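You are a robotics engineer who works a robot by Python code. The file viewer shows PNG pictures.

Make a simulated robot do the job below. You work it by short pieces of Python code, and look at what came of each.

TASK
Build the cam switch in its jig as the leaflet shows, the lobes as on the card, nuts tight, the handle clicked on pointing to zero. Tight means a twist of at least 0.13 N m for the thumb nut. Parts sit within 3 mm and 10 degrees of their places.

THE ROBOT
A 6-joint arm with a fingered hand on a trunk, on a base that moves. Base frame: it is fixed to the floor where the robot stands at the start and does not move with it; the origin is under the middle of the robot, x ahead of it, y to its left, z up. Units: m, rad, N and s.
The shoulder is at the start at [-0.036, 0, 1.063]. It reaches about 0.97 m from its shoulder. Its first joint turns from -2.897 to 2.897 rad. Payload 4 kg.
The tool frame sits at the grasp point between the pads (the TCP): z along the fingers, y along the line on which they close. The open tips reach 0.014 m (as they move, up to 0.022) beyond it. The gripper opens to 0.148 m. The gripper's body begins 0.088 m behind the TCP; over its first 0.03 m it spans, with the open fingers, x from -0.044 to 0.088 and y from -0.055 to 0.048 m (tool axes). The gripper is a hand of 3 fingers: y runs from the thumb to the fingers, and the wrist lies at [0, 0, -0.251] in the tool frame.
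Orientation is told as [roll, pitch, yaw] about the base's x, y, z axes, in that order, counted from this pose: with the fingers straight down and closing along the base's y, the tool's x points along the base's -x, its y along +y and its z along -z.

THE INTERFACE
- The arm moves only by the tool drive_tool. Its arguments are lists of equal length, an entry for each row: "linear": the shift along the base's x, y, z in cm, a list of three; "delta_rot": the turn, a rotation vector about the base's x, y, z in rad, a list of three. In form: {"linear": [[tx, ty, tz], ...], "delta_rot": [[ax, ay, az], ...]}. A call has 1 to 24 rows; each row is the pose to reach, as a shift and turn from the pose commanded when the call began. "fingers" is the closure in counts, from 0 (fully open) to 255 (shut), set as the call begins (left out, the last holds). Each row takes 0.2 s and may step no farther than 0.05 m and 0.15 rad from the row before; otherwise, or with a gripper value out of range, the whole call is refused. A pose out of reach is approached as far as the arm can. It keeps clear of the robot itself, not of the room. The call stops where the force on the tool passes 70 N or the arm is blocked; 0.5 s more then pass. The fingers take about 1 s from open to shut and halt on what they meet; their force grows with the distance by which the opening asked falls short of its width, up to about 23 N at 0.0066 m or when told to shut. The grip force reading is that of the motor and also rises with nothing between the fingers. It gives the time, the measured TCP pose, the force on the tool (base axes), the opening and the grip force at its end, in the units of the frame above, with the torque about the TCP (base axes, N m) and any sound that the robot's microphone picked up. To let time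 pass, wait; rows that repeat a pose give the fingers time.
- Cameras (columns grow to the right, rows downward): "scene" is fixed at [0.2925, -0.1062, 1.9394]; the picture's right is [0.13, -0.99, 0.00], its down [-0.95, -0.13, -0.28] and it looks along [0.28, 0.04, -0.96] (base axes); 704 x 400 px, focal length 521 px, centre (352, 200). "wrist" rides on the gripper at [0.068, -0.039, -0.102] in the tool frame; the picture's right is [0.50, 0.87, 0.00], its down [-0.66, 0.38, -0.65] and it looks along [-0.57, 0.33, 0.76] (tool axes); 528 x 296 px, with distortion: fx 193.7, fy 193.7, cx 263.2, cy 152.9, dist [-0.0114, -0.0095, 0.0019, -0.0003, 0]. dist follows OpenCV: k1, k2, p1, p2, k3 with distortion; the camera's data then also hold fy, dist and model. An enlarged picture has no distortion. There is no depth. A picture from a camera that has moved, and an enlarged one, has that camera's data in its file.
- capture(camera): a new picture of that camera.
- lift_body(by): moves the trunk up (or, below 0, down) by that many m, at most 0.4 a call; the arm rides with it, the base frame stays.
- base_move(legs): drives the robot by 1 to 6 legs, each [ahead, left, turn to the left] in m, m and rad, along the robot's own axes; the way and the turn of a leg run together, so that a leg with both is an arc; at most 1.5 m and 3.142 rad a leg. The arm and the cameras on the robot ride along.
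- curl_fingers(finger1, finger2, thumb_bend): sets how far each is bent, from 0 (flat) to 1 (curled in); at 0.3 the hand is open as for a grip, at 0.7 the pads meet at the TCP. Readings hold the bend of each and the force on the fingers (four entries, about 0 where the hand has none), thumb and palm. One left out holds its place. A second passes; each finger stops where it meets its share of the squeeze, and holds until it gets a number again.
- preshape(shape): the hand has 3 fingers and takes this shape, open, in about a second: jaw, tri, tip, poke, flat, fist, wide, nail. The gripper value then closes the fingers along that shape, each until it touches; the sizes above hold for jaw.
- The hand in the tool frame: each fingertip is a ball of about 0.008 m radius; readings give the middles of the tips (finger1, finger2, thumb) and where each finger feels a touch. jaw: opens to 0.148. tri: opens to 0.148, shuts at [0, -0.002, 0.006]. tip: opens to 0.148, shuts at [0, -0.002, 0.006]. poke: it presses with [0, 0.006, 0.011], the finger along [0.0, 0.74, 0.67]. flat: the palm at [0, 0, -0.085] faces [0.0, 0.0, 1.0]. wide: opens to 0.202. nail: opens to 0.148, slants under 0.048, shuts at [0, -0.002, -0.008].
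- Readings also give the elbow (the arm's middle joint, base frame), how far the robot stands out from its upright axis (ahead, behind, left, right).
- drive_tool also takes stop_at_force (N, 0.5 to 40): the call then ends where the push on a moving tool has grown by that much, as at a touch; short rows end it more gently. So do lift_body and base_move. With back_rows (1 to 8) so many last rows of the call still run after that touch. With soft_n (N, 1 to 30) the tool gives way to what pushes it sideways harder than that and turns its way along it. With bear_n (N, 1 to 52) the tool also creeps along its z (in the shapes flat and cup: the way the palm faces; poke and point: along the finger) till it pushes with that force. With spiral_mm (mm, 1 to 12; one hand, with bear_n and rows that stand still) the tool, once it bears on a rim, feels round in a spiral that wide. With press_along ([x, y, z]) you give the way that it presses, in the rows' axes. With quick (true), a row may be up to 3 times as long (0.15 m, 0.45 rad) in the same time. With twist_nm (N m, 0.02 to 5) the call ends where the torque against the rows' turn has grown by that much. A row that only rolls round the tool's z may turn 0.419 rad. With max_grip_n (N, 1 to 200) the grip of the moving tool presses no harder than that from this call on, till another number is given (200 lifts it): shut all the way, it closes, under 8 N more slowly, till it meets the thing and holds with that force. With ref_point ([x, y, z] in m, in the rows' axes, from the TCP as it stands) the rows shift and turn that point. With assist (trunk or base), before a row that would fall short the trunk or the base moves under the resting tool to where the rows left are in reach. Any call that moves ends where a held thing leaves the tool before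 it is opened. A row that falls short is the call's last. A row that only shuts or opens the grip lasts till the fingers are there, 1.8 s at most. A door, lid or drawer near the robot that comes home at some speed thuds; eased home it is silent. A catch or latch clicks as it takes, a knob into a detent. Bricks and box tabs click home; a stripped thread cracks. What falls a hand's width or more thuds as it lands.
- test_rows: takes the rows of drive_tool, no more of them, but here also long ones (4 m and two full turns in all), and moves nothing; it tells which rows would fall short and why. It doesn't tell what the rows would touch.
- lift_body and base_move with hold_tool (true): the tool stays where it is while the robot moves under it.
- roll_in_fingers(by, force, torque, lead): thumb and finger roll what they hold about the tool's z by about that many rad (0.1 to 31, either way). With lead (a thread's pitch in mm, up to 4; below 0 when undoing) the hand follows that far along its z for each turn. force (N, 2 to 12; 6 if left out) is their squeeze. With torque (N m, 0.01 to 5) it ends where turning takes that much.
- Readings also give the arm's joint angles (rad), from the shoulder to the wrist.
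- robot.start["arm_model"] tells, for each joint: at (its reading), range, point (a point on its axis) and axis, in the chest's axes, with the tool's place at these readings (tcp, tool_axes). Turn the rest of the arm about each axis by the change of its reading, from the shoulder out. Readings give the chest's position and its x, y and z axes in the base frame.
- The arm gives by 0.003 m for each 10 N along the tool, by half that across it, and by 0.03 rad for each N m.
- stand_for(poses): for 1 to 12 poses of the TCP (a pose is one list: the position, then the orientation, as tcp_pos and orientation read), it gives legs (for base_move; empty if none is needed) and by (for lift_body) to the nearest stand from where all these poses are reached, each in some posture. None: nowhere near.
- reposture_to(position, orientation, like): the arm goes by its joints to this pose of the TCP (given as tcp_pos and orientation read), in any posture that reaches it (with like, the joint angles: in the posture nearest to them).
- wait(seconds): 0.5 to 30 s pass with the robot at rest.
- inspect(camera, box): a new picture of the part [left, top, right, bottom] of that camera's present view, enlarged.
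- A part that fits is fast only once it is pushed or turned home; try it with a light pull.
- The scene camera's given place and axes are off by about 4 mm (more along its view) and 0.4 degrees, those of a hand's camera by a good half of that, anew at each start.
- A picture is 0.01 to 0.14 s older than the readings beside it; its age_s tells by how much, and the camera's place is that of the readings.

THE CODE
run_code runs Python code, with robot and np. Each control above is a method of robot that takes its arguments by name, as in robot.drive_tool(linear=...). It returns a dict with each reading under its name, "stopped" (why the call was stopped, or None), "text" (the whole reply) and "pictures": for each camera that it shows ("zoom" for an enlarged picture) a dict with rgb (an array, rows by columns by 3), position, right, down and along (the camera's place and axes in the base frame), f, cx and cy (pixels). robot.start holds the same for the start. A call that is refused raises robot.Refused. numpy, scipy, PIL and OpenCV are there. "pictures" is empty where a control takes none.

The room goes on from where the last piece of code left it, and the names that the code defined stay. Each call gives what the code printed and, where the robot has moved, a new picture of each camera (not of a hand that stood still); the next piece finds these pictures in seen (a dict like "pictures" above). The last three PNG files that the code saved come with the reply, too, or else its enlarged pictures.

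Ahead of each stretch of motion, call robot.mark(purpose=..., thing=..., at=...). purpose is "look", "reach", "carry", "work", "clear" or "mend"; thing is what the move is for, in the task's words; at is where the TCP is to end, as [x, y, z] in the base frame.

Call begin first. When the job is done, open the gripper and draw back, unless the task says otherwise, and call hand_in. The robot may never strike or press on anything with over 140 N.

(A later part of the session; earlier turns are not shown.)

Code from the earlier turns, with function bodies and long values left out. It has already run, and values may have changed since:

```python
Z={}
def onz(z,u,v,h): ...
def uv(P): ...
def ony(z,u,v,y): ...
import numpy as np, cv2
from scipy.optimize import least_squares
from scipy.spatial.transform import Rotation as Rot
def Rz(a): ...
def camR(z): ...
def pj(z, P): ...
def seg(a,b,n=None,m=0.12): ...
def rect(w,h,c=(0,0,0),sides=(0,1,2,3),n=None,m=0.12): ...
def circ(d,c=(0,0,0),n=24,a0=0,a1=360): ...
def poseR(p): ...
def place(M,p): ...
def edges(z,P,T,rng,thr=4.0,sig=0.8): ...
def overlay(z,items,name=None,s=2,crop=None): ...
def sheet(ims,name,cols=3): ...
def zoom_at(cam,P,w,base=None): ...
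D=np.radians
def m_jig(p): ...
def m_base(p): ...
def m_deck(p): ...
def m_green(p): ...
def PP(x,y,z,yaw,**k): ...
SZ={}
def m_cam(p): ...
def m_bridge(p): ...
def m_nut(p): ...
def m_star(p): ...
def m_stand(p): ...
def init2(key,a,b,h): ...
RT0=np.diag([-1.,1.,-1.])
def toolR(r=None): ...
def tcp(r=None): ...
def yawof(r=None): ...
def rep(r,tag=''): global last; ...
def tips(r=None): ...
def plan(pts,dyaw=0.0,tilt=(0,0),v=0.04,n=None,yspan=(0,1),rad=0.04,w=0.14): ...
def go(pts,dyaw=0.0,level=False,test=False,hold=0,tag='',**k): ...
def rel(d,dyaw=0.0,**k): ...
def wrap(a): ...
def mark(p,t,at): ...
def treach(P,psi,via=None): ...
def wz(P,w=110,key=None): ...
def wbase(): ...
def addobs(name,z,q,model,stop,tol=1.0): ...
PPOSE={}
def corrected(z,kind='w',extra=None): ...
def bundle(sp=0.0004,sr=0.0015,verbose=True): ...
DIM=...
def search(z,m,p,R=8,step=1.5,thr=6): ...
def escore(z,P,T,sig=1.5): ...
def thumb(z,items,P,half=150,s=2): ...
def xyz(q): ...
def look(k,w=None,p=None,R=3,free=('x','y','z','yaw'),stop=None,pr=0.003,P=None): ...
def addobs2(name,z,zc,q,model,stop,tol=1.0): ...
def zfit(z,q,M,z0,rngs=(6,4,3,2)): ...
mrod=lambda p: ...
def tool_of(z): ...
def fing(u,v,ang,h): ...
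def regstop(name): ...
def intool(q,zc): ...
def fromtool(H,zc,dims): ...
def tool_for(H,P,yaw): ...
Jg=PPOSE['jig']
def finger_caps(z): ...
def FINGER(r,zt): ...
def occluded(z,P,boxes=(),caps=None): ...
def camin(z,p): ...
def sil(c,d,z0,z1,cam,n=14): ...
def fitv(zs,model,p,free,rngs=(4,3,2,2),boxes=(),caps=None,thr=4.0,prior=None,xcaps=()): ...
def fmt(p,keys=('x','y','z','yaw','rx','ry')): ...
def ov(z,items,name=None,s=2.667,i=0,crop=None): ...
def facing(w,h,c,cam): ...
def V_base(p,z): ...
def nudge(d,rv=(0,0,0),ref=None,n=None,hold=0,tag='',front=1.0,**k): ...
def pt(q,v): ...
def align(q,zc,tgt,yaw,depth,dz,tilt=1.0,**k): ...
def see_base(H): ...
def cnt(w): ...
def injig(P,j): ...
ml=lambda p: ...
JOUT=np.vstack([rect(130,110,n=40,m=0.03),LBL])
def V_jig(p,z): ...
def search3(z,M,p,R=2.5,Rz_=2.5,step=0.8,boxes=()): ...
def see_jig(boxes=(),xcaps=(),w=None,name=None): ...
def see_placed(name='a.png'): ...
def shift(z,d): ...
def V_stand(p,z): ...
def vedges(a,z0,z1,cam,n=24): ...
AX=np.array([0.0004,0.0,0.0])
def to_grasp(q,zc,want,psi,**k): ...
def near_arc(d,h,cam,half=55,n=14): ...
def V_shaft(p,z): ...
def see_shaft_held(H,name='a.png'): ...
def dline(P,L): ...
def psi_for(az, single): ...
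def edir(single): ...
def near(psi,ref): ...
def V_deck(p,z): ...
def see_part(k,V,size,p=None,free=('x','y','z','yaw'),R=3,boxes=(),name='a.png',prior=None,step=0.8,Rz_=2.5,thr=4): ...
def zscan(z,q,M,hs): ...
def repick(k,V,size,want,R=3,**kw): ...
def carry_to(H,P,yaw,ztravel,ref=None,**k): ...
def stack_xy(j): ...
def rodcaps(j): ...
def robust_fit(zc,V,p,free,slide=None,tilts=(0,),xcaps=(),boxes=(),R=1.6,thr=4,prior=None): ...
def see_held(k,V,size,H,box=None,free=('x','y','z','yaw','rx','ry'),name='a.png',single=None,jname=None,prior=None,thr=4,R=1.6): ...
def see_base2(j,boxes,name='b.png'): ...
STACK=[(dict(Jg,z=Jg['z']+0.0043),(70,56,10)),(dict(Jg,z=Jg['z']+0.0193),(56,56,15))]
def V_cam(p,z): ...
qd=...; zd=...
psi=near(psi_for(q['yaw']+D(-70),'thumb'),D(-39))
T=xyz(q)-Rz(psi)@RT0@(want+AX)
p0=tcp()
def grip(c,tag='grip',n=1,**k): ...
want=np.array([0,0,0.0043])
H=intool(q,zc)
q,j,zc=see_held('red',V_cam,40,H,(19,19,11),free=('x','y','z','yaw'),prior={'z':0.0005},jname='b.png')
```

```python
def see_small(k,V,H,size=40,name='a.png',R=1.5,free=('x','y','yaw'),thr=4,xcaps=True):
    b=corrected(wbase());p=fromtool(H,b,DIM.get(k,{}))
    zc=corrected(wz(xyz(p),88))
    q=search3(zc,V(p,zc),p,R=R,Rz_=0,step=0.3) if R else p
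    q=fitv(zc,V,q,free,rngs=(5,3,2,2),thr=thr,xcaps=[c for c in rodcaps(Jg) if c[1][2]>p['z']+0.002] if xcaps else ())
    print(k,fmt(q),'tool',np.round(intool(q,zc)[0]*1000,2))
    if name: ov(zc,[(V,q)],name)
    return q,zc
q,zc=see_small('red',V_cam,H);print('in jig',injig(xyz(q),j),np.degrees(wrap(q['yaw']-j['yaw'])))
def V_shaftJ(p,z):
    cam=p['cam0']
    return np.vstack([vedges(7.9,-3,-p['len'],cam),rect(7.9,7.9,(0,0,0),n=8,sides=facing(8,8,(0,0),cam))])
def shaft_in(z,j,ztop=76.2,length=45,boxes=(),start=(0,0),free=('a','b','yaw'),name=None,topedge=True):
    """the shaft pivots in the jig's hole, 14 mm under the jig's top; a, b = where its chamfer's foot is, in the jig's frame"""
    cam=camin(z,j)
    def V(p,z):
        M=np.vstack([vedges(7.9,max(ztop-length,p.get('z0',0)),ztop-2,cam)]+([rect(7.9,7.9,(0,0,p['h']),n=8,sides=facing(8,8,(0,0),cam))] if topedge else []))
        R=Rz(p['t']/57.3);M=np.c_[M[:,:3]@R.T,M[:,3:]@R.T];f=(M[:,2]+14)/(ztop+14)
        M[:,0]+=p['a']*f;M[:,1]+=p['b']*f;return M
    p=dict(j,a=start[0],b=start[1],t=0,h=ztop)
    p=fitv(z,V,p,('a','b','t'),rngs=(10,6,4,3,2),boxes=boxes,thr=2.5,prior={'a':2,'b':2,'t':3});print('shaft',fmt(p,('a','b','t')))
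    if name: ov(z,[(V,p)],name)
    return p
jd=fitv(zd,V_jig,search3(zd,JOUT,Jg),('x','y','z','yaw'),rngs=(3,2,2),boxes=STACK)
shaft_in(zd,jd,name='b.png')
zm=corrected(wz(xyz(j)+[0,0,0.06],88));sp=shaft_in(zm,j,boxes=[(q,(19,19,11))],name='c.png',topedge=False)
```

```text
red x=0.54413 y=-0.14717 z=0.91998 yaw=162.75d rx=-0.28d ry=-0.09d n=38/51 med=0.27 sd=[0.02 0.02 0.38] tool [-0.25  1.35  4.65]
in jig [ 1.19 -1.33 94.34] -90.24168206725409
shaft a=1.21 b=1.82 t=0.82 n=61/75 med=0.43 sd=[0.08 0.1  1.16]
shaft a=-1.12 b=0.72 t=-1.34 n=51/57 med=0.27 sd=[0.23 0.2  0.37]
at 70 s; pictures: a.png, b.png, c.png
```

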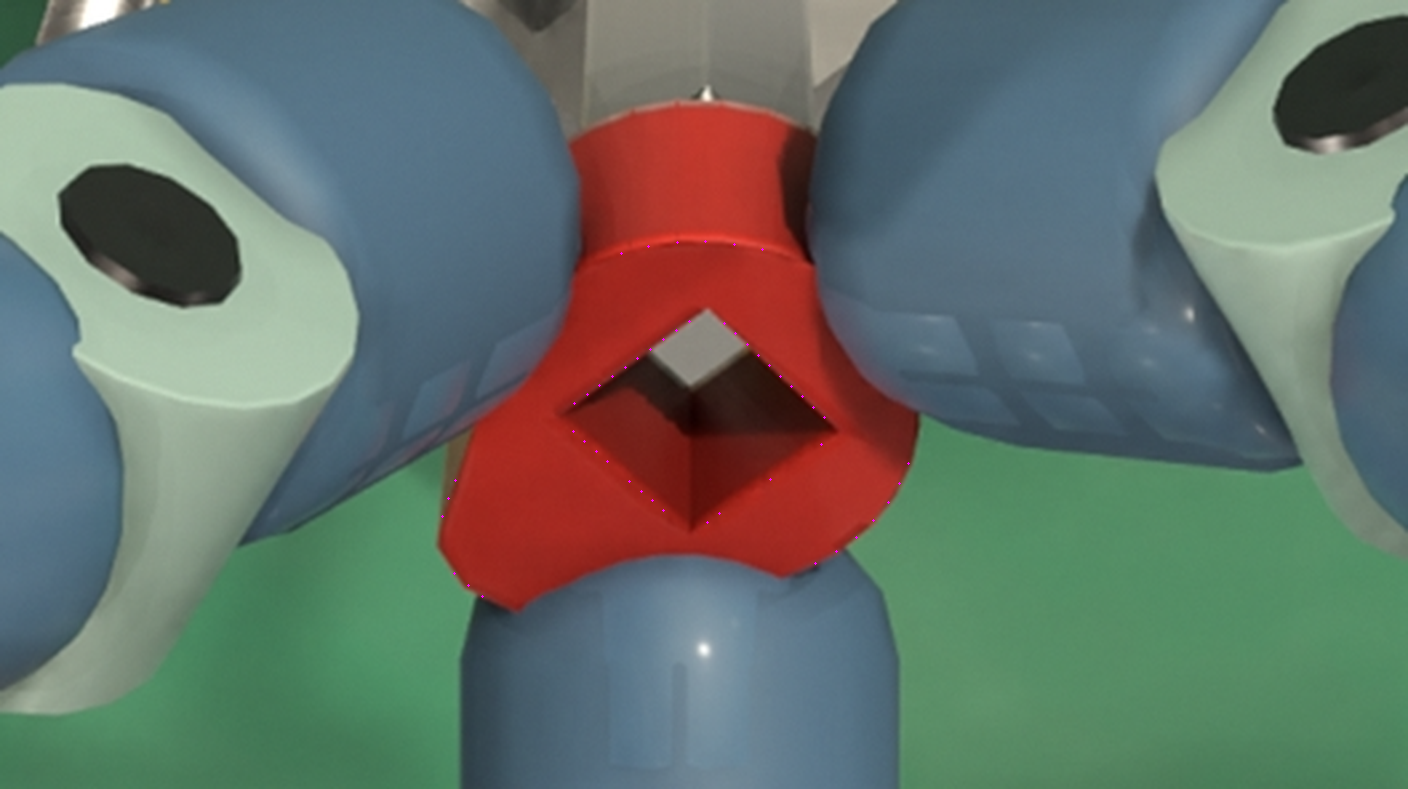

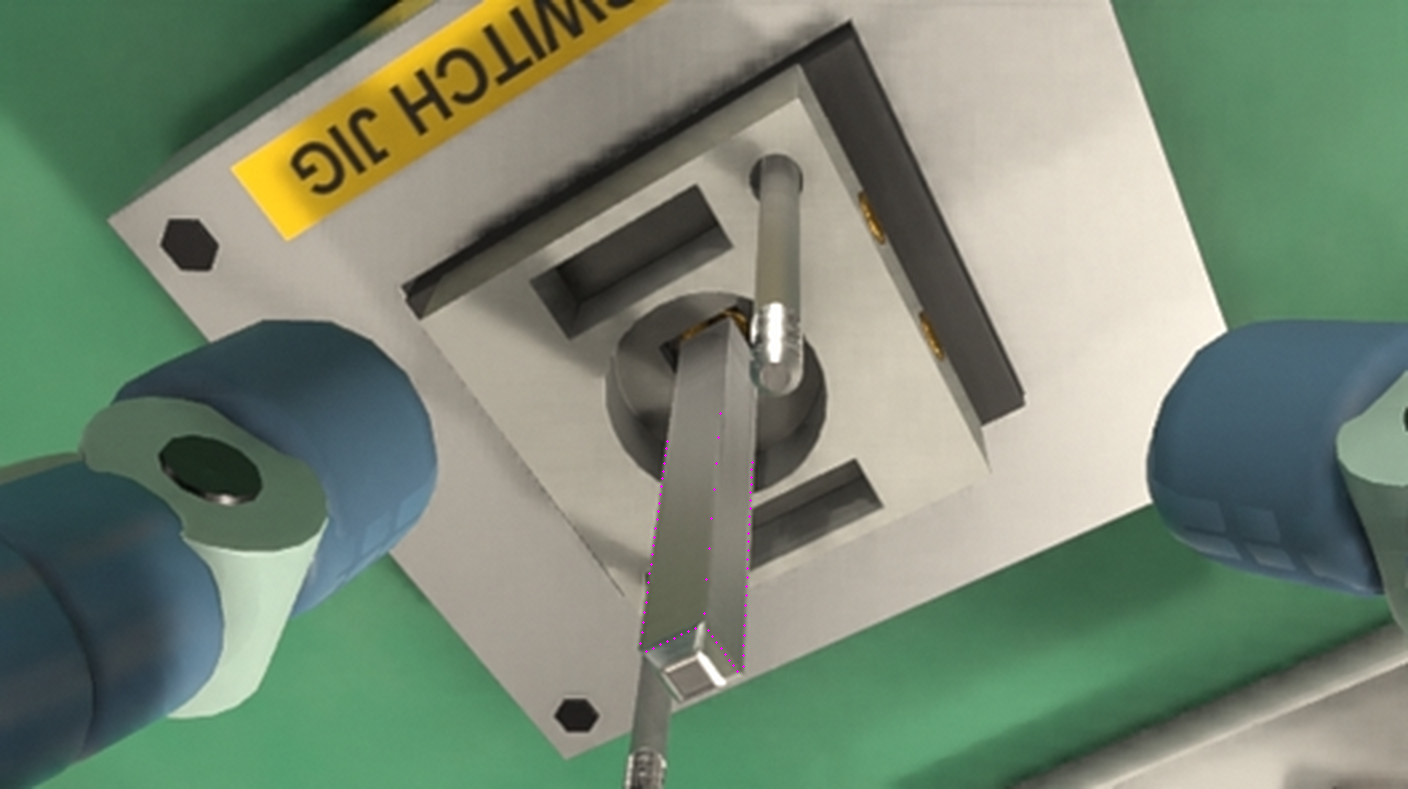

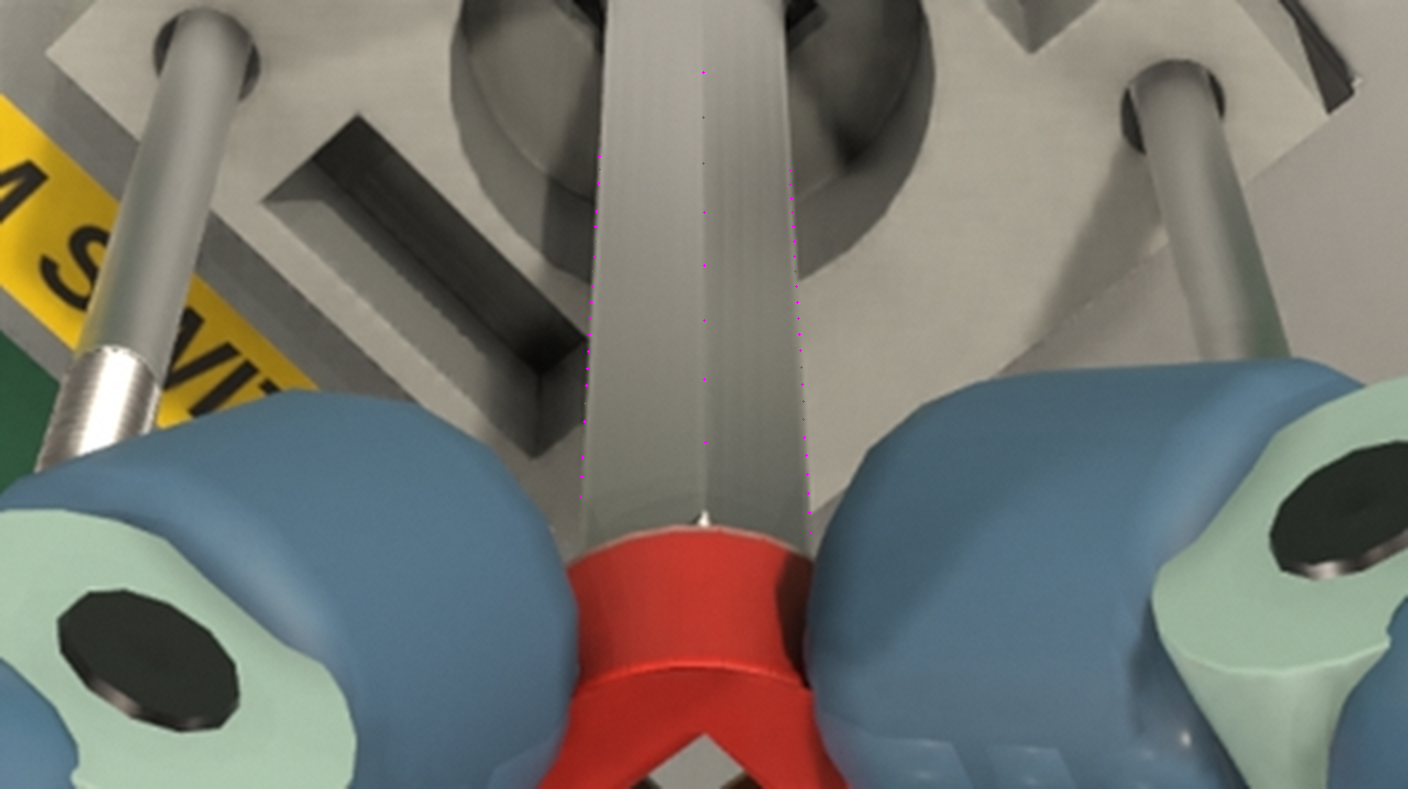

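```python
def tojig(z,j):
    """the same picture, with its camera moved so that the jig lies at its known place"""
    R=Rz(Jg['yaw']-j['yaw']);o=dict(z);o['position']=xyz(Jg)+R@(np.array(z['position'])-xyz(j))
    for k in('right','down','along'): o[k]=R@np.array(z[k])
    return o
za,zb2=tojig(zd,jd),tojig(zm,j)
def Vs(p,z):
    cam=camin(z,Jg);top=(z is za)
    M=np.vstack([vedges(7.9,30,74,cam)]+([rect(7.9,7.9,(0,0,p['h']),n=8,sides=facing(8,8,(0,0),cam))] if top else []))
    R=Rz(p['t']/57.3);M=np.c_[M[:,:3]@R.T,M[:,3:]@R.T];f=(M[:,2]+14)/(90)
    M[:,0]+=p['a']*f;M[:,1]+=p['b']*f;return M
p=fitv([za,zb2],Vs,dict(Jg,a=0,b=0,t=0,h=79),('a','b','t','h'),rngs=(6,4,3,2),thr=2.5);print(fmt(p,('a','b','t','h')))
zz=dict(zb2,s=2.6667)
for h in(76,77,78,79,80): print(h,injig(onz(zz,704,509,Jg['z']+h/1000),Jg)-[-3.9,3.9,0])
print('top face',[injig(onz(dict(za,s=2.6667),694,678,Jg['z']+h/1000),Jg) for h in(80,81,82)])
```

```text
a=-0.19 b=-0.17 t=-1.46 h=79.79 n=97/125 med=0.39 sd=[0.03 0.04 0.37 0.16]
76 [ 0.84 -0.9  76.  ]
77 [ 0.38 -0.51 77.  ]
78 [-0.07 -0.12 78.  ]
79 [-0.52  0.27 79.  ]
80 [-0.97  0.66 80.  ]
top face [array([ 0.08,  0.92, 80.  ]), array([-0.36,  0.31, 81.  ]), array([-0.79, -0.31, 82.  ])]
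at 70 s; pictures: none, as the robot has not moved
```

```python
SHAFT=np.array([-0.2,-0.15]);SH_TOP=0.082
def rodcaps(j):
    c=stack_xy(j);R=Rz(j['yaw'])
    return [(c+R@np.array([s*.021,s*.021,0.004]),c+R@np.array([s*.021,s*.021,0.0714]),0.0035) for s in(1,-1)]+[(xyz(j)+[0,0,0.004],xyz(j)+[0,0,0.079],0.0065)]
def jigpt(j,uv,h=0): return xyz(j)+Rz(j['yaw'])@np.array([uv[0],uv[1],h])/1000
def slide_down(q,zc,tgt,yaw,depth,dz,tilt=0.0,step=0.004,force=4,lead=1):
    """first row takes out the side error and the turn, the others go straight down"""
    b=pt(q,(0,0,-depth));Ot=tool_of(zc)[1];rv=np.array([-q.get('rx',0)*tilt,-q.get('ry',0)*tilt,wrap(yaw-q['yaw'])])
    d=np.array([tgt[0]-b[0],tgt[1]-b[1],0]);ref=b-Ot;d=d+ref-Rot.from_rotvec(rv).apply(ref)
    n=int(np.ceil(abs(dz)/step));zs=[0.0]*lead+[dz*i/n for i in range(1,n+1)]
    print('side mm',np.round(d*1000,2),'deg',np.round(np.degrees(rv),2))
    return rep(robot.drive_tool(linear=[[float(d[0]*100),float(d[1]*100),float((d[2]+z)*100)] for z in zs],delta_rot=[[float(a) for a in rv]]*len(zs),stop_at_force=force))
H=intool(q,zc)
slide_down(q,zc,jigpt(j,SHAFT),j['yaw']+D(269.5),11,-0.068,lead=2)
q,zc=see_small('red',V_cam,H);j,zJ=see_jig(STACK,rodcaps(Jg),name='b.png');print('in jig',injig(xyz(q),j),np.degrees(wrap(q['yaw']-j['yaw'])))
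```

```text
side mm [1.53 1.04 0.  ] deg [ 0.    0.   -0.26]
 t=74.1 stop: stopped in row 19: the force on the tool changed by as much as was asked; the commanded pose now lies on the row's line, as far along as the tool got | tcp [0.5441, -0.1445, 0.8589] ori(deg) [   0.06    0.   -178.71] F [-0.1, 0.5, 0.7] M [0.03, 0.01, -0.03] | w 0.0164 gf 7.9 ff [6.9, 7.3, 0.1, 0.0, 7.8, 0.1] J7 1.632
   > touch: [[0.0083, 0.0046, 0.0054], [-0.009, 0.0058, 0.0045], [-0.0001, -0.0101, 0.0079]]
   > joints allow a turn about the tool's z of: [1.396, -4.538]
   > stopped in row 19: the force on the tool changed by as much as was asked; the commanded pose now lies on the row's line, as far along as the tool got
red x=0.54490 y=-0.14583 z=0.85518 yaw=163.74d rx=-0.25d ry=0.01d n=20/22 med=0.20 sd=[0.03 0.03 0.32] tool [-0.04  1.33  4.65]
jig x=0.54492 y=-0.14611 z=0.82634 yaw=-106.96d n=135/137 med=0.09 sd=[0.04 0.03 0.13 0.05]
in jig [-0.26 -0.11 28.85] -89.29674005134252
at 74 s; pictures: scene, wrist, a.png, b.png
```

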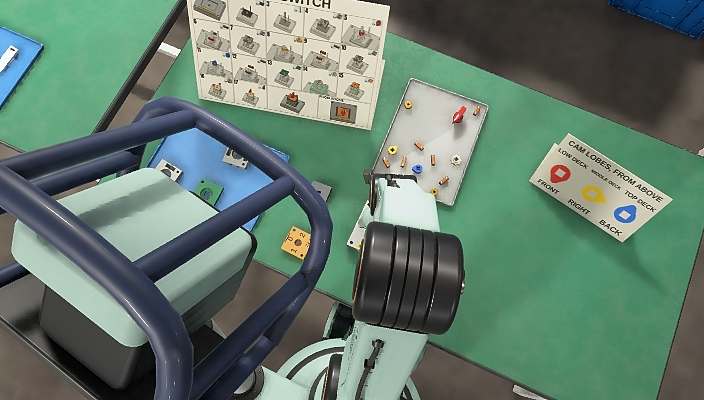

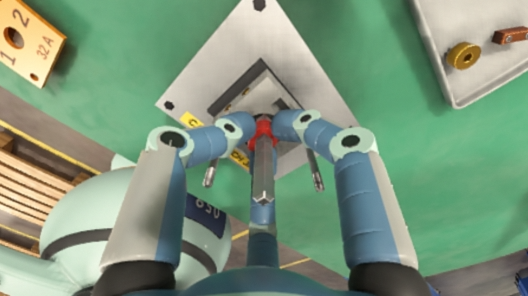

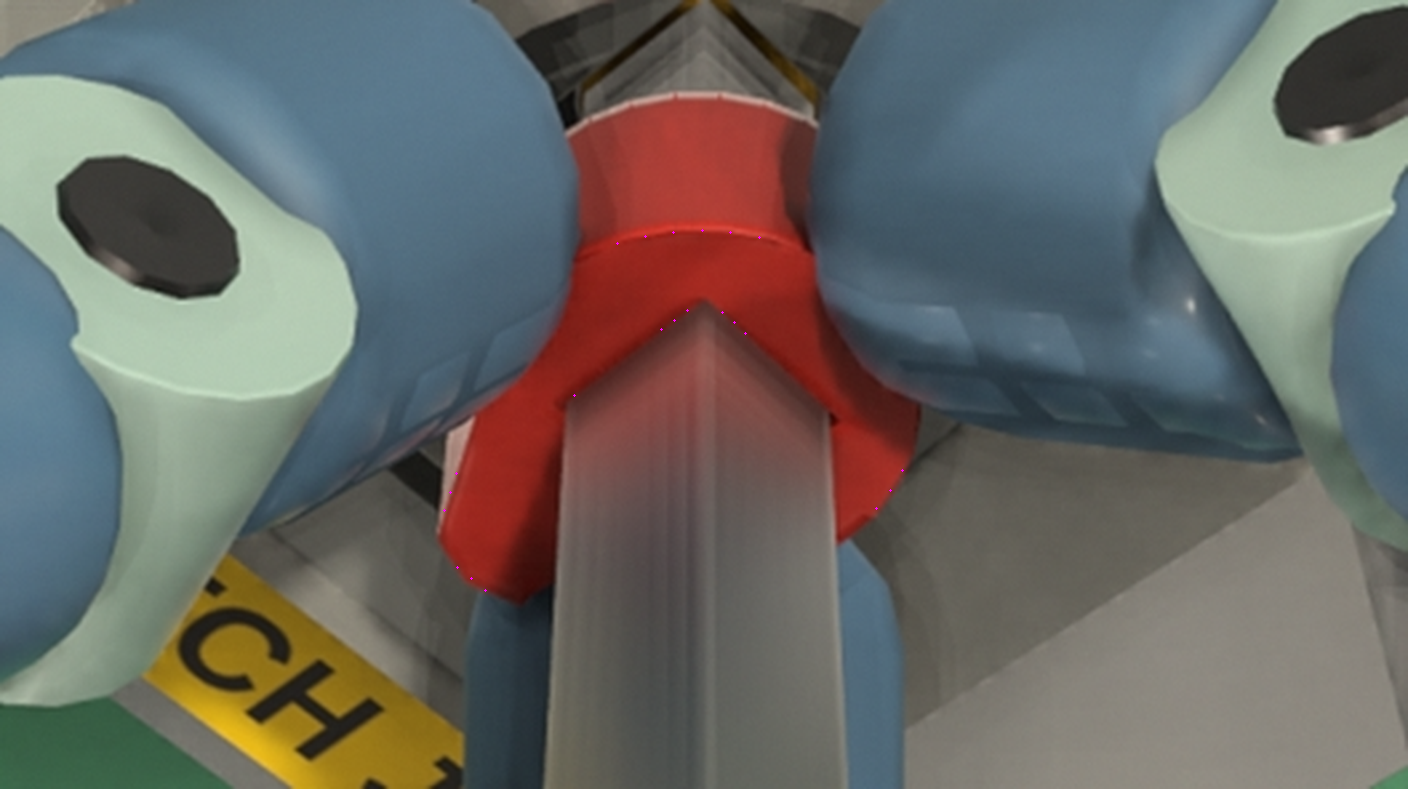

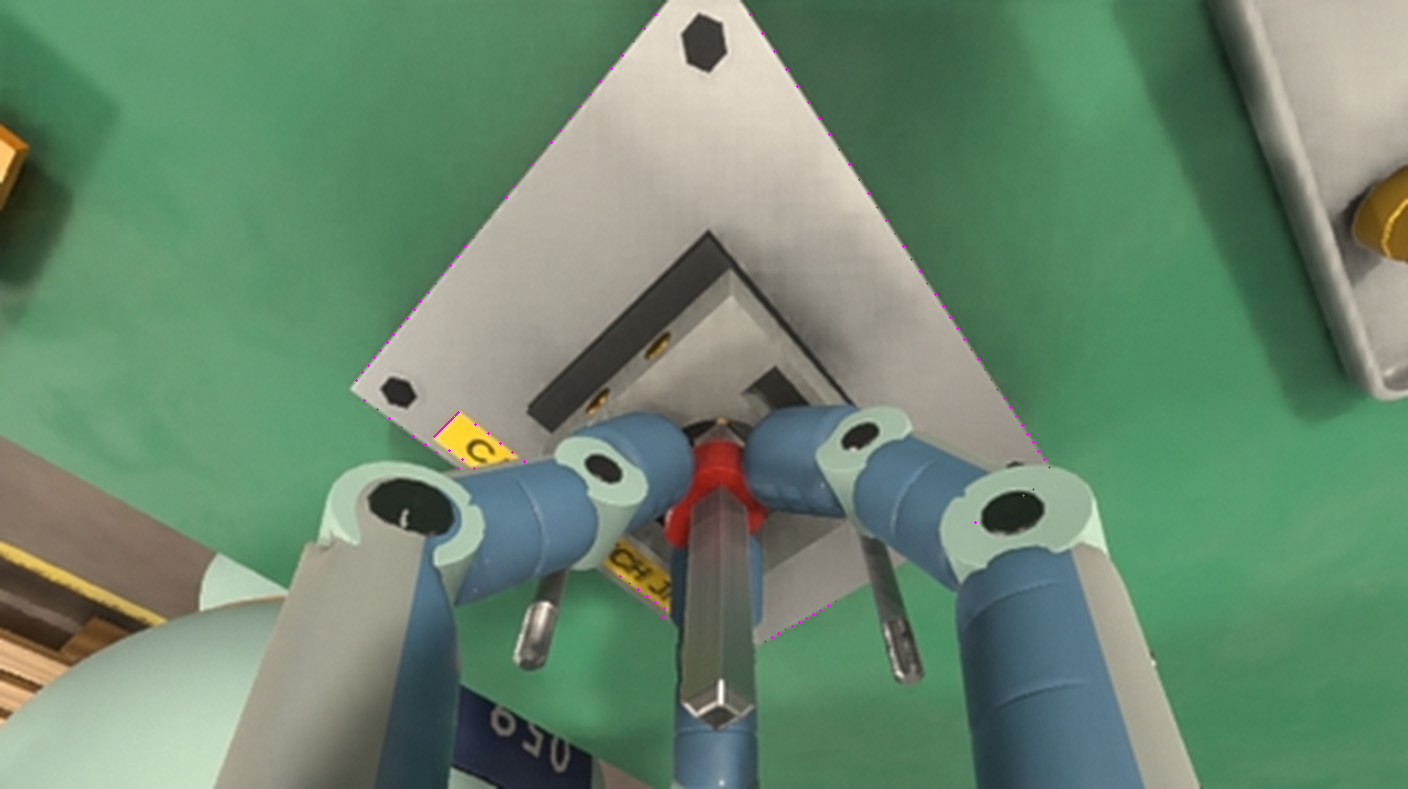

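```python
mark('clear','red cam',[0.544,-0.1455,0.93])
rep(robot.drive_tool(linear=[[0,0,0.08]],delta_rot=[[0,0,0]],fingers=cnt(0.025)),'open')
nudge([0,0,0.069],n=5)
z=corrected(wz(xyz(Jg)+[0,0,0.02],100));overlay(z,[],'a.png',s=2.667)
zsd=dict(corrected(Z['sd'],'s'),s=2);zse=dict(corrected(Z['se'],'s'),s=2);h=0.81
GR={'left':[onz(zsd,335,62,h),onz(zse,95,430,h)],'back':[onz(zsd,385,46,h),onz(zsd,1280,368,h)],'right':[onz(zsd,1292,410,h),onz(zse,1035,780,h)],'front':[onz(zse,110,478,h),onz(zse,985,790,h)]}
hd=onz(dict(corrected(Z['sd'],'s'),s=2),928,525,0.8175);print('handle hub',hd)
def obstacles(skip):
    O=[]
    for k in REMAIN:
        if k==skip: continue
        q=PPOSE[k]
        if k.startswith('br'): O+=[(k,pt(q,(t,0,0))[:2],5.0) for t in(-8,-4,0,4,8)]
        elif k in('yellow','blue','red'): O+=[(k,xyz(q)[:2],9.5),(k,pt(q,(10,0,0))[:2],4)]
        elif k=='star': O.append((k,xyz(q)[:2],13))
        else: O.append((k,xyz(q)[:2],9))
    return O
REMAIN=['br1','br2','br3','br4','br5','br6','yellow','blue','star','nut1','nut2']
def clearance(c,az,r,skip):
    out=[]
    for a in az:
        e=np.array([np.cos(a),np.sin(a)]);best=(99,None)
        for rr,rad in((r,9.0),(r+5,7)):
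            P=c[:2]+e*rr/1000
            for k,o,ro in obstacles(skip): best=min(best,(np.linalg.norm(P-o)*1000-ro-rad,k))
            for k,L in GR.items(): best=min(best,(dline(P,L)-2-rad,k))
        out.append((round(float(best[0]),1),best[1]))
    return out
for k in ['br%d'%i for i in range(1,7)]:
    q=PPOSE[k]
    for sg in(1,-1):
        az=q['yaw']+sg*np.pi/2;c=xyz(q)[:2]-0.004*np.array([np.cos(az),np.sin(az)])
        print(k,'single at %.0f'%np.degrees(wrap(az)),clearance(c,az+D(np.array([0,120,240])),19.5,k))
```

```text
open t=75.3 stop: None | tcp [0.5448, -0.1445, 0.8603] ori(deg) [   0.06    0.   -178.71] F [0.0, 0.0, -0.8] M [0.02, 0.0, 0.01] | w 0.0263 gf 0.0 ff [0.0, 0.0, 0.1, 0.0, 0.0, 0.1] J7 1.632
   > joints allow a turn about the tool's z of: [1.396, -4.538]
nudge mm [ 0.  0. 69.] deg [0. 0. 0.]
 t=76.8 stop: None | tcp [0.5455, -0.145, 0.9308] ori(deg) [   0.06    0.11 -178.71] F [0.3, -0.3, 0.2] M [-0.01, 0.0, 0.0] | w 0.0268 gf 0.0 ff [0.0, 0.0, 0.0, 0.1, 0.0, 0.0] J7 1.599
   > joints allow a turn about the tool's z of: [1.396, -4.538]
handle hub [ 0.846  -0.2866  0.8175]
br1 single at -54 [(3.7, 'yellow'), (-10.6, 'left'), (8.8, 'front')]
br1 single at 126 [(-0.1, 'left'), (2.0, 'br2'), (-6.0, 'yellow')]
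br2 single at -99 [(0.1, 'blue'), (-0.3, 'yellow'), (3.7, 'br1')]
br2 single at 81 [(6.0, 'yellow'), (2.5, 'blue'), (14.6, 'blue')]
br3 single at -39 [(28.8, 'br4'), (19.1, 'yellow'), (15.2, 'blue')]
br3 single at 141 [(15.1, 'br2'), (11.5, 'br4'), (45.0, 'br4')]
br4 single at -80 [(12.3, 'star'), (0.6, 'br3'), (3.5, 'blue')]
br4 single at 100 [(9.7, 'blue'), (14.3, 'br5'), (20.8, 'star')]
br5 single at -133 [(11.9, 'right'), (14.9, 'star'), (10.5, 'nut1')]
br5 single at 47 [(15.1, 'br4'), (1.6, 'nut1'), (5.4, 'right')]
br6 single at -114 [(-6.7, 'right'), (-8.1, 'back'), (26.1, 'back')]
br6 single at 66 [(9.2, 'back'), (0.8, 'right'), (-6.2, 'right')]
at 77 s; pictures: scene, wrist, a.png
```

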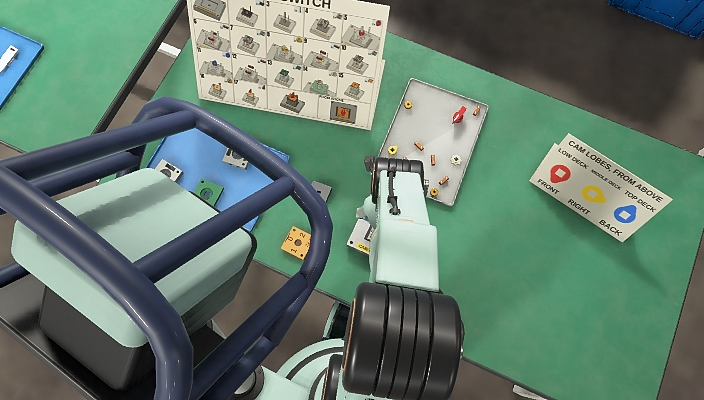

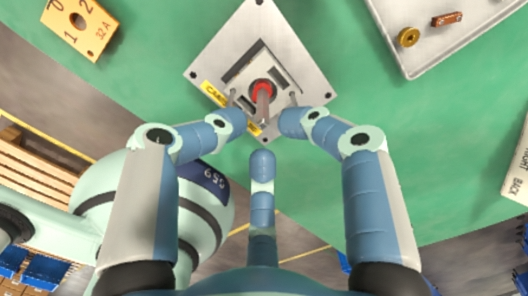

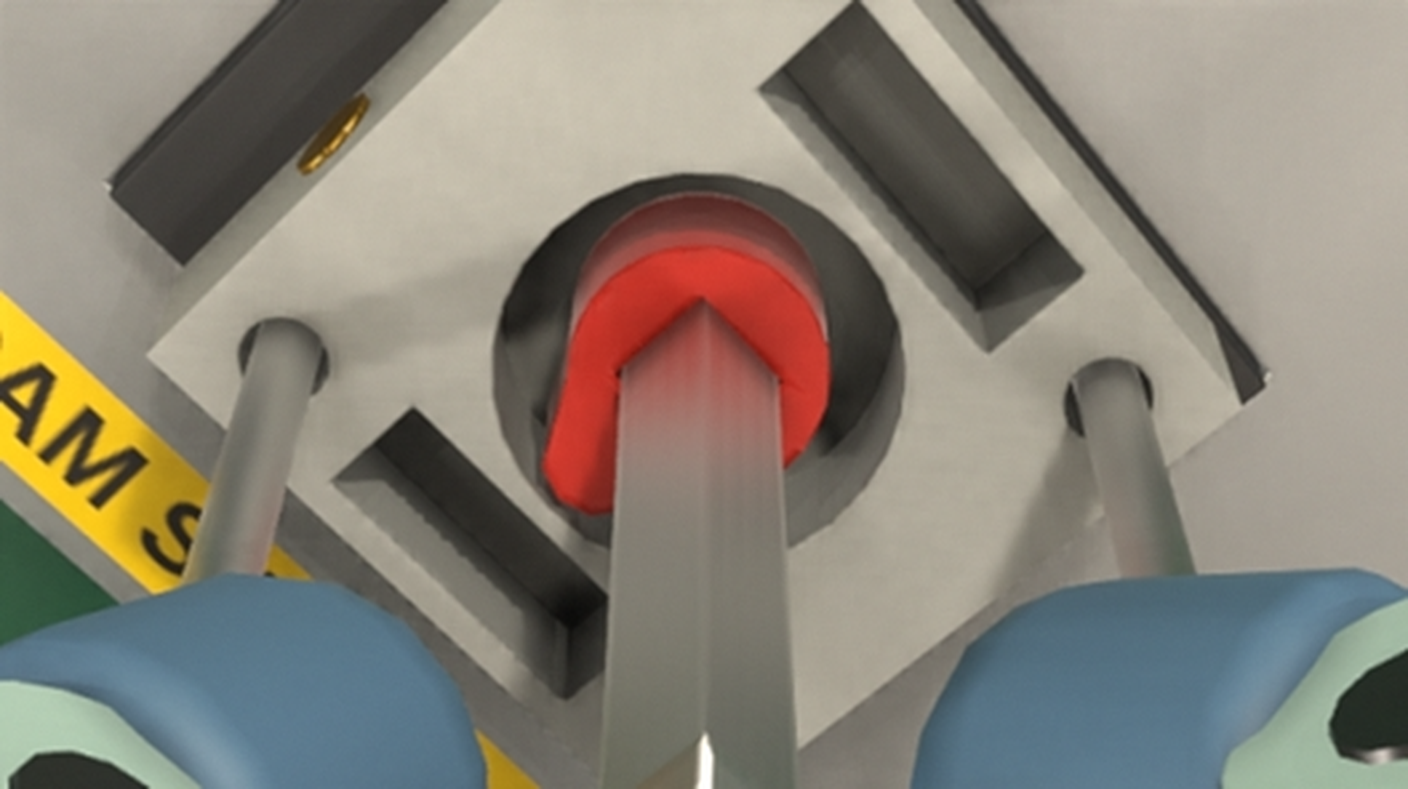

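```python
for rem in(['br3'],['br3','br2']):
    keep=REMAIN[:];REMAIN=[k for k in REMAIN if k not in rem]
    q=PPOSE['yellow'];print(rem,'yellow',clearance(xyz(q),q['yaw']+D(np.array([70,190,310])),21,'yellow'))
    q=PPOSE['blue'];print(rem,'blue',clearance(xyz(q),q['yaw']+D(np.array([-70,50,170])),21,'blue'))
    REMAIN=keep
for k in('br6','br1','nut1','nut2','star','br5'): print(k,{n:round(dline(xyz(PPOSE[k]),L),1) for n,L in GR.items()})
print({n:np.degrees(np.arctan2(*(L[1]-L[0])[[1,0]])) for n,L in GR.items()})
print(np.degrees(Jg['yaw']),np.degrees(yawof()))
```

```text
['br3'] yellow [(-1.7, 'left'), (-9.2, 'br1'), (3.8, 'br2')]
['br3'] blue [(11.9, 'br2'), (18.1, 'br2'), (11.1, 'br4')]
['br3', 'br2'] yellow [(-1.7, 'left'), (-9.2, 'br1'), (29.1, 'br1')]
['br3', 'br2'] blue [(26.9, 'br4'), (22.2, 'front'), (11.1, 'br4')]
br6 {'left': np.float64(174.9), 'back': np.float64(22.7), 'right': np.float64(22.5), 'front': np.float64(243.4)}
br1 {'left': np.float64(22.2), 'back': np.float64(226.0), 'right': np.float64(175.9), 'front': np.float64(44.0)}
nut1 {'left': np.float64(148.2), 'back': np.float64(252.2), 'right': np.float64(50.0), 'front': np.float64(14.6)}
nut2 {'left': np.float64(19.2), 'back': np.float64(70.7), 'right': np.float64(178.3), 'front': np.float64(199.3)}
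star {'left': np.float64(168.9), 'back': np.float64(158.5), 'right': np.float64(29.0), 'front': np.float64(107.8)}
br5 {'left': np.float64(159.2), 'back': np.float64(216.9), 'right': np.float64(38.8), 'front': np.float64(49.6)}
{'left': np.float64(165.9396826047058), 'back': np.float64(-104.29455628913466), 'right': np.float64(166.1527071678594), 'front': np.float64(-102.84621623334621)}
-106.83638969834894 -178.70553630130377
at 77 s; pictures: none, as the robot has not moved
```

```python
def V_bridge(p,z):
    return np.vstack([circ(4.05,(8,0,p.get('rz',0.3)),16),circ(4.05,(-8,0,p.get('rz',0.3)),16),rect(p.get('l',23.1),p.get('w',7.25),n=14)])
def bridge_plan(k,az_deg,single,ref):
    q=PPOSE[k];az=min((q['yaw']+np.pi/2,q['yaw']-np.pi/2),key=lambda a:abs(wrap(a-D(az_deg))))
    return near(psi_for(az,single),D(ref)),az-q['yaw']
BK='br3';SG='f1';psi,daz=bridge_plan(BK,-39,SG,-185);want=edir(SG)*0.0039+[0,0,0.0072]
T=xyz(PPOSE[BK])-Rz(psi)@RT0@(want+AX);print(T,np.degrees(psi))
mark('reach','contact bridge',T)
p0=tcp();go([[p0[0]+0.04,p0[1]-0.01,0.932],[T[0]-0.02,T[1],0.89],T+[0,0,0.02]],dyaw=psi-yawof(),fingers=cnt(0.023),rad=0.06,yspan=(0,0.8),v=0.035)
q,zc=see_part(BK,V_bridge,35,step=0.5,R=3,Rz_=0,free=('x','y','yaw'))
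for k in('yellow','blue'): see_part(k,V_cam,35,step=0.5,R=3,Rz_=0,free=('x','y','yaw'),name=None)
for k in('br2','br4'): see_part(k,V_bridge,35,step=0.5,R=3,Rz_=0,free=('x','y','yaw'),name=None)
```

```text
[ 0.7633 -0.2007  0.8197] -189.07322527878904
 t=79.2 stop: None | tcp [0.7629, -0.2009, 0.838] ori(deg) [ -0.23   0.   170.51] F [-0.7, -0.6, 0.4] M [0.0, -0.02, -0.04] | w 0.0239 gf 0.1 ff [0.1, 0.1, 0.1, 0.0, 0.0, 0.0] J7 1.644
   > joints allow a turn about the tool's z of: [1.222, -4.538]
br3 x=0.76673 y=-0.20427 z=0.81250 yaw=-128.77d n=47/78 med=0.46 sd=[0.02 0.02 0.2 ] | d [ 0.06 -1.04  0.  ] tool [ 2.45  2.34 26.91]
yellow x=0.74579 y=-0.14264 z=0.81329 yaw=-42.87d n=46/73 med=0.36 sd=[0.02 0.03 0.33] | d [-0.29  0.48  0.  ] tool [-28.17 -55.11  26.17]
blue x=0.70782 y=-0.20799 z=0.81326 yaw=92.08d n=37/52 med=0.27 sd=[0.05 0.03 0.44] | d [-1.23 -0.94  0.  ] tool [-55.08  15.52  26.11]
br2 x=0.71888 y=-0.17485 z=0.81250 yaw=170.57d n=0/0 med=nan sd= | d [-3. -3.  0.] tool [-49.52 -18.97  26.91]
br4 x=0.73508 y=-0.24082 z=0.81250 yaw=-169.79d n=55/86 med=0.45 sd=[0.03 0.03 0.22] | d [-0.84 -1.63  0.  ] tool [-22.89  43.52  26.85]
at 79 s; pictures: scene, wrist, a.png
```

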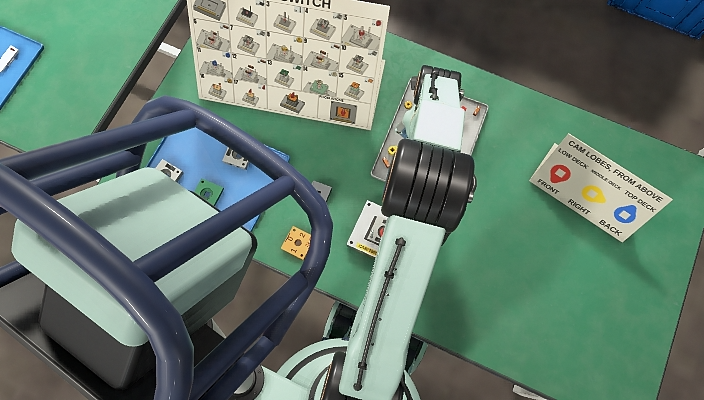

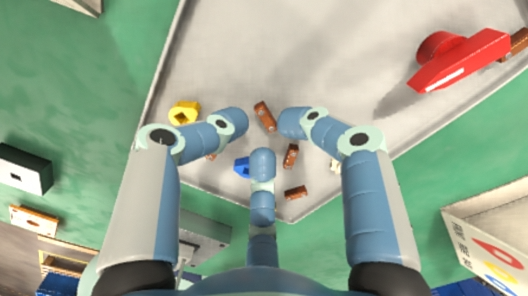

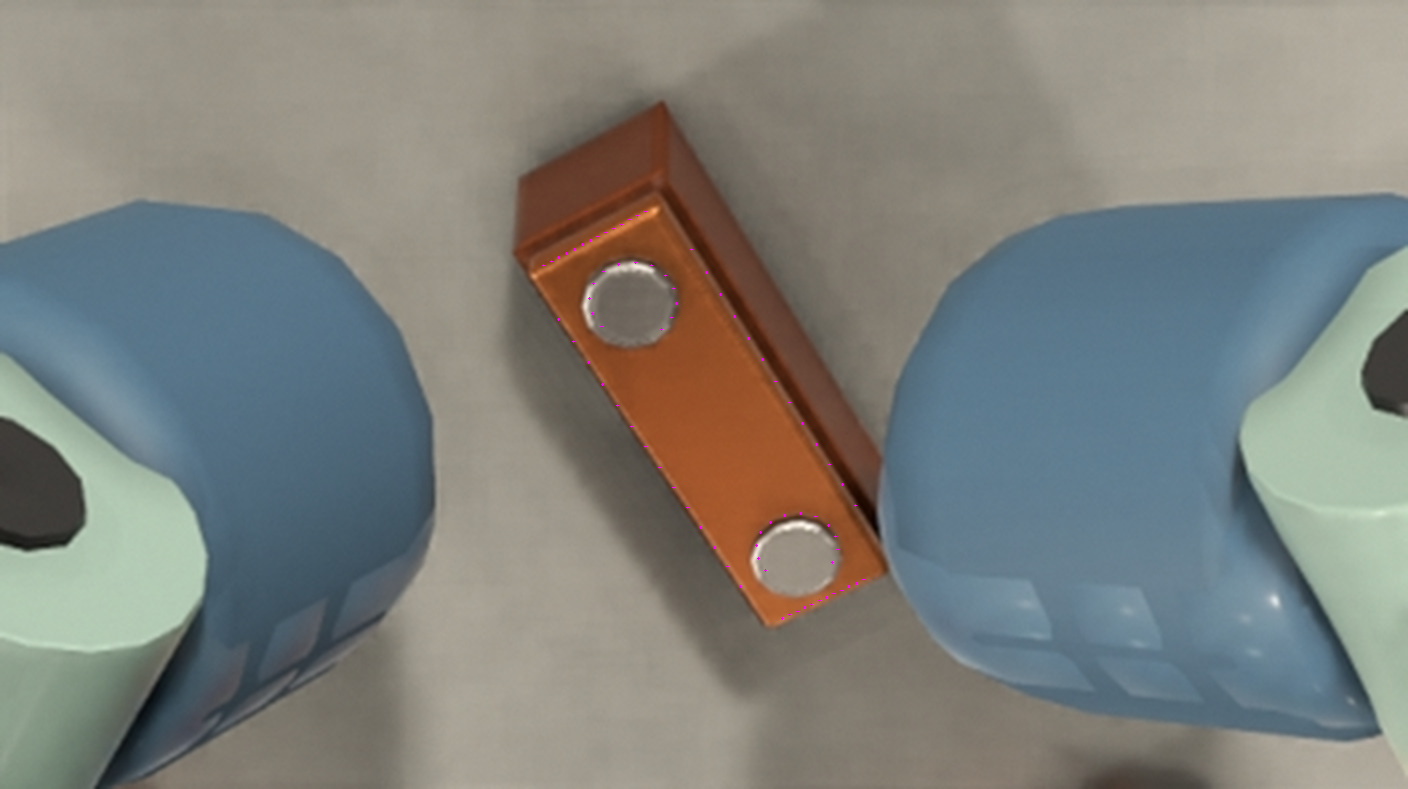

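```python
def V_star(p,z): return np.vstack([circ(14.2,n=36),rect(8.6,8.6,n=10)])
VOF={'yellow':V_cam,'blue':V_cam,'red':V_cam,'star':V_star}
def fixcam(names,rngs=(14,8,5,3,2),name=None):
    """shift of the camera that puts these resting parts at their known places"""
    zs=[corrected(wz(xyz(PPOSE[k]),88)) for k in names];d=np.zeros(3)
    best=(-1,None)
    PT=[]
    for z,k in zip(zs,names):
        P,T=place(VOF[k](PPOSE[k],z),PPOSE[k]);ok=~occluded(z,P);PT.append((P[ok],T[ok]))
    for dz in np.arange(-2.4,2.5,0.6):
        for dx in np.arange(-3,3.1,0.5):
            for dy in np.arange(-3,3.1,0.5):
                e=np.array([dx,dy,dz])/1000;s=sum(escore(z,P-e,T) for z,(P,T) in zip(zs,PT) if len(P))
                if s>best[0]: best=(s,e)
    d=best[1]
    for rng in (4,3,2):
        E=[edges(z,P-d,T,rng) for z,(P,T) in zip(zs,PT)]
        f=lambda x:np.concatenate([((pj(z,P-d-x/1000)-e)*n).sum(1)[ok] for z,(P,T),(e,n,ok) in zip(zs,PT,E)])
        r=least_squares(f,np.zeros(3),loss='cauchy',f_scale=0.7);d=d+r.x/1000
    print('camera shift',np.round(d*1000,2),'n',(abs(r.fun)<1).sum(),len(r.fun),'sd',np.round(np.sqrt(np.diag(np.linalg.inv(r.jac.T@r.jac)))*0.7,2))
    if name: sheet([overlay(z,[P-d],s=1.3) for z,(P,T) in zip(zs,PT)],name,2)
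    return d
dc=fixcam(['yellow','blue','star'],name='b.png')
zf=shift(zc,dc);FLOOR=0.8133-0.0108
def V_br(p,z):
    """origin: middle of the copper strip's top"""
    cam=p.get('cam0',None);cam=camin(z,p) if cam is None else cam
    H=p['H'];near_=facing(p['L'],p['W'],(0,0),cam);far=[i for i in range(4) if i not in near_]
    return np.vstack([circ(p['rd'],(p['e'],0,p['rz']),20),circ(p['rd'],(-p['e'],0,p['rz']),20),rect(p['l'],p['w'],n=14,sides=far),rect(p['L'],p['W'],(0,0,-H),n=14,sides=near_)])
for h in (0.8105,0.8115,0.8125):
    z2=dict(zf,s=2.6667)
    print(h,[injig(onz(z2,u,v,h),dict(q,z=h)) for u,v in[(630,303),(796,557),(531,272),(660,203),(887,570),(770,628)]])
print([injig(onz(z2,u,v,FLOOR),dict(q,z=FLOOR)) for u,v in[(519,179),(663,101),(882,461)]])
```

```text
camera shift [-1.77  0.25 -2.89] n 101 124 sd [0.06 0.02 0.07]
0.8105 [array([-7.34, -1.54,  0.  ]), array([ 9.02, -1.65,  0.  ]), array([-11.05,  -4.68,   0.  ]), array([-11.06,   2.26,   0.  ]), array([11.99,  1.9 ,  0.  ]), array([12.13, -4.85,  0.  ])]
0.8115 [array([-7.82, -1.25,  0.  ]), array([ 8.42, -1.36,  0.  ]), array([-11.49,  -4.37,   0.  ]), array([-11.5 ,   2.52,   0.  ]), array([11.36,  2.17,  0.  ]), array([11.5 , -4.53,  0.  ])]
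0.8125 [array([-8.29, -0.95,  0.  ]), array([ 7.81, -1.06,  0.  ]), array([-11.94,  -4.05,   0.  ]), array([-11.95,   2.79,   0.  ]), array([10.73,  2.43,  0.  ]), array([10.87, -4.21,  0.  ])]
[array([-12.  ,  -5.09,   0.  ]), array([-11.98,   2.94,   0.  ]), array([10.89,  2.66,  0.  ])]
at 79 s; pictures: b.png
```

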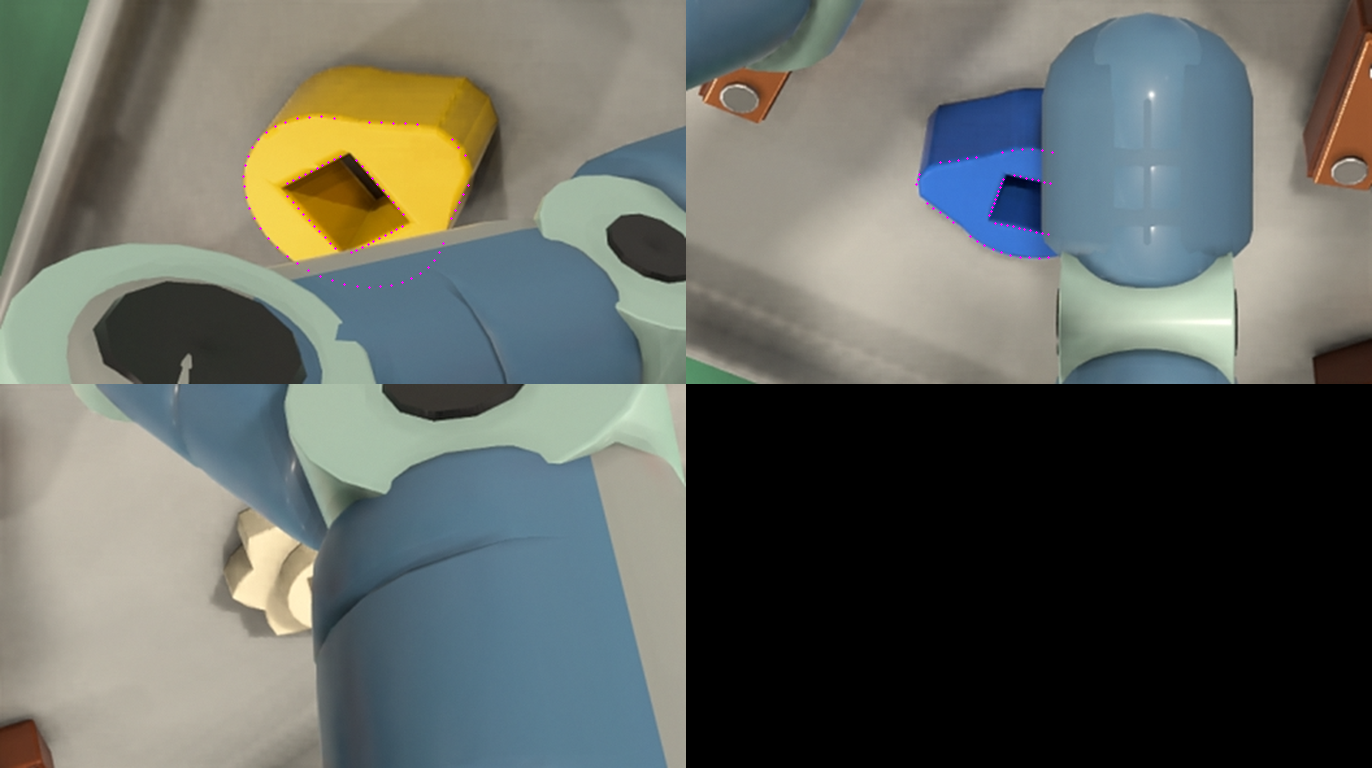

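```python
BD=dict(L=23.9,W=7.9,H=8.9,l=22.95,w=6.9,e=8.05,rd=4.2,rz=0.45)
for i in range(1,7):
    k='br%d'%i;DIM[k]=dict(BD)
    zs=corrected(SZ[k],'s');u=pj(zs,xyz(PPOSE[k]))[0];P=onz(zs,u[0],u[1],0.8118);PPOSE[k]=dict(BD,x=P[0],y=P[1],z=0.8115,yaw=PPOSE[k]['yaw']);VOF[k]=V_br
q=fitv(zf,V_br,search3(zf,V_br(PPOSE[BK],zf),PPOSE[BK],R=1.5,Rz_=0,step=0.3),('x','y','yaw'),rngs=(4,3,2));print(fmt(q),(xyz(q)-xyz(PPOSE[BK]))*1000)
q=fitv(zf,V_br,q,('x','y','yaw','rd','e','rz','H'),rngs=(3,2));print(fmt(q,('x','y','yaw','rd','e','rz','H')))
ov(zf,[(V_br,q)],'b.png')
def touch_down(q,zc,want,psi,over=0.002,force=2.0):
    Rt,Ot=tool_of(zc);Rn=Rz(psi)@RT0;rv=Rot.from_matrix(Rn@Rt.T).as_rotvec()
    if np.linalg.norm(rv[:2])<D(0.3): rv[:2]=0
    d=xyz(q)-Rn@(np.array(want)+AX)-Ot;print('d mm',np.round(d*1000,2),'deg',np.round(np.degrees(rv),2))
    zs=list(np.arange(-0.005,d[2]+0.003,-0.005))+list(np.arange(d[2]+0.002,d[2]-over-1e-6,-0.001))
    return rep(robot.drive_tool(linear=[[float(d[0]*100),float(d[1]*100),float(z*100)] for z in zs],delta_rot=[[float(a) for a in rv]]*len(zs),stop_at_force=force),'down')
want=edir(SG)*0.0039+[0,0,0.0063]
touch_down(q,zf,want,near(psi_for(q['yaw']+daz,SG),yawof()));print(tips())
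Hpre=(want+AX,None)
z=corrected(wz(tcp(),88));overlay(z,[],'a.png',s=2.667)
```

```text
x=0.76583 y=-0.20359 z=0.81150 yaw=-129.13d n=61/96 med=0.49 sd=[0.02 0.02 0.15] [-1.1412 -0.2981  0.    ]
x=0.76582 y=-0.20355 yaw=-129.24d rd=4.34 e=8.08 rz=0.74 H=9.29 n=92/96 med=0.12 sd=[0.02 0.02 0.12 0.03 0.02 0.05 0.07]
d mm [ -2.26   0.58 -21.62] deg [0.   0.   0.04]
down t=80.9 stop: stopped in row 6: the force on the tool changed by as much as was asked; the commanded pose now lies on the row's line, as far along as the tool got | tcp [0.7613, -0.1998, 0.8184] ori(deg) [ -0.23   0.11 170.63] F [0.2, 0.4, 1.5] M [0.05, -0.01, -0.02] | w 0.0241 gf 0.1 ff [0.0, 0.0, 0.1, 0.0, 0.9, 0.1] J7 1.644
   > touch: [-, -, [-0.0012, -0.0212, 0.0145]]
   > joints allow a turn about the tool's z of: [1.222, -4.538]
   > stopped in row 6: the force on the tool changed by as much as was asked; the commanded pose now lies on the row's line, as far along as the tool got
[[ 17.1  10.1   6. ]
 [-15.7   9.8   6.4]
 [ -0.4 -19.3   5.6]]
at 81 s; pictures: scene, wrist, b.png, a.png
```

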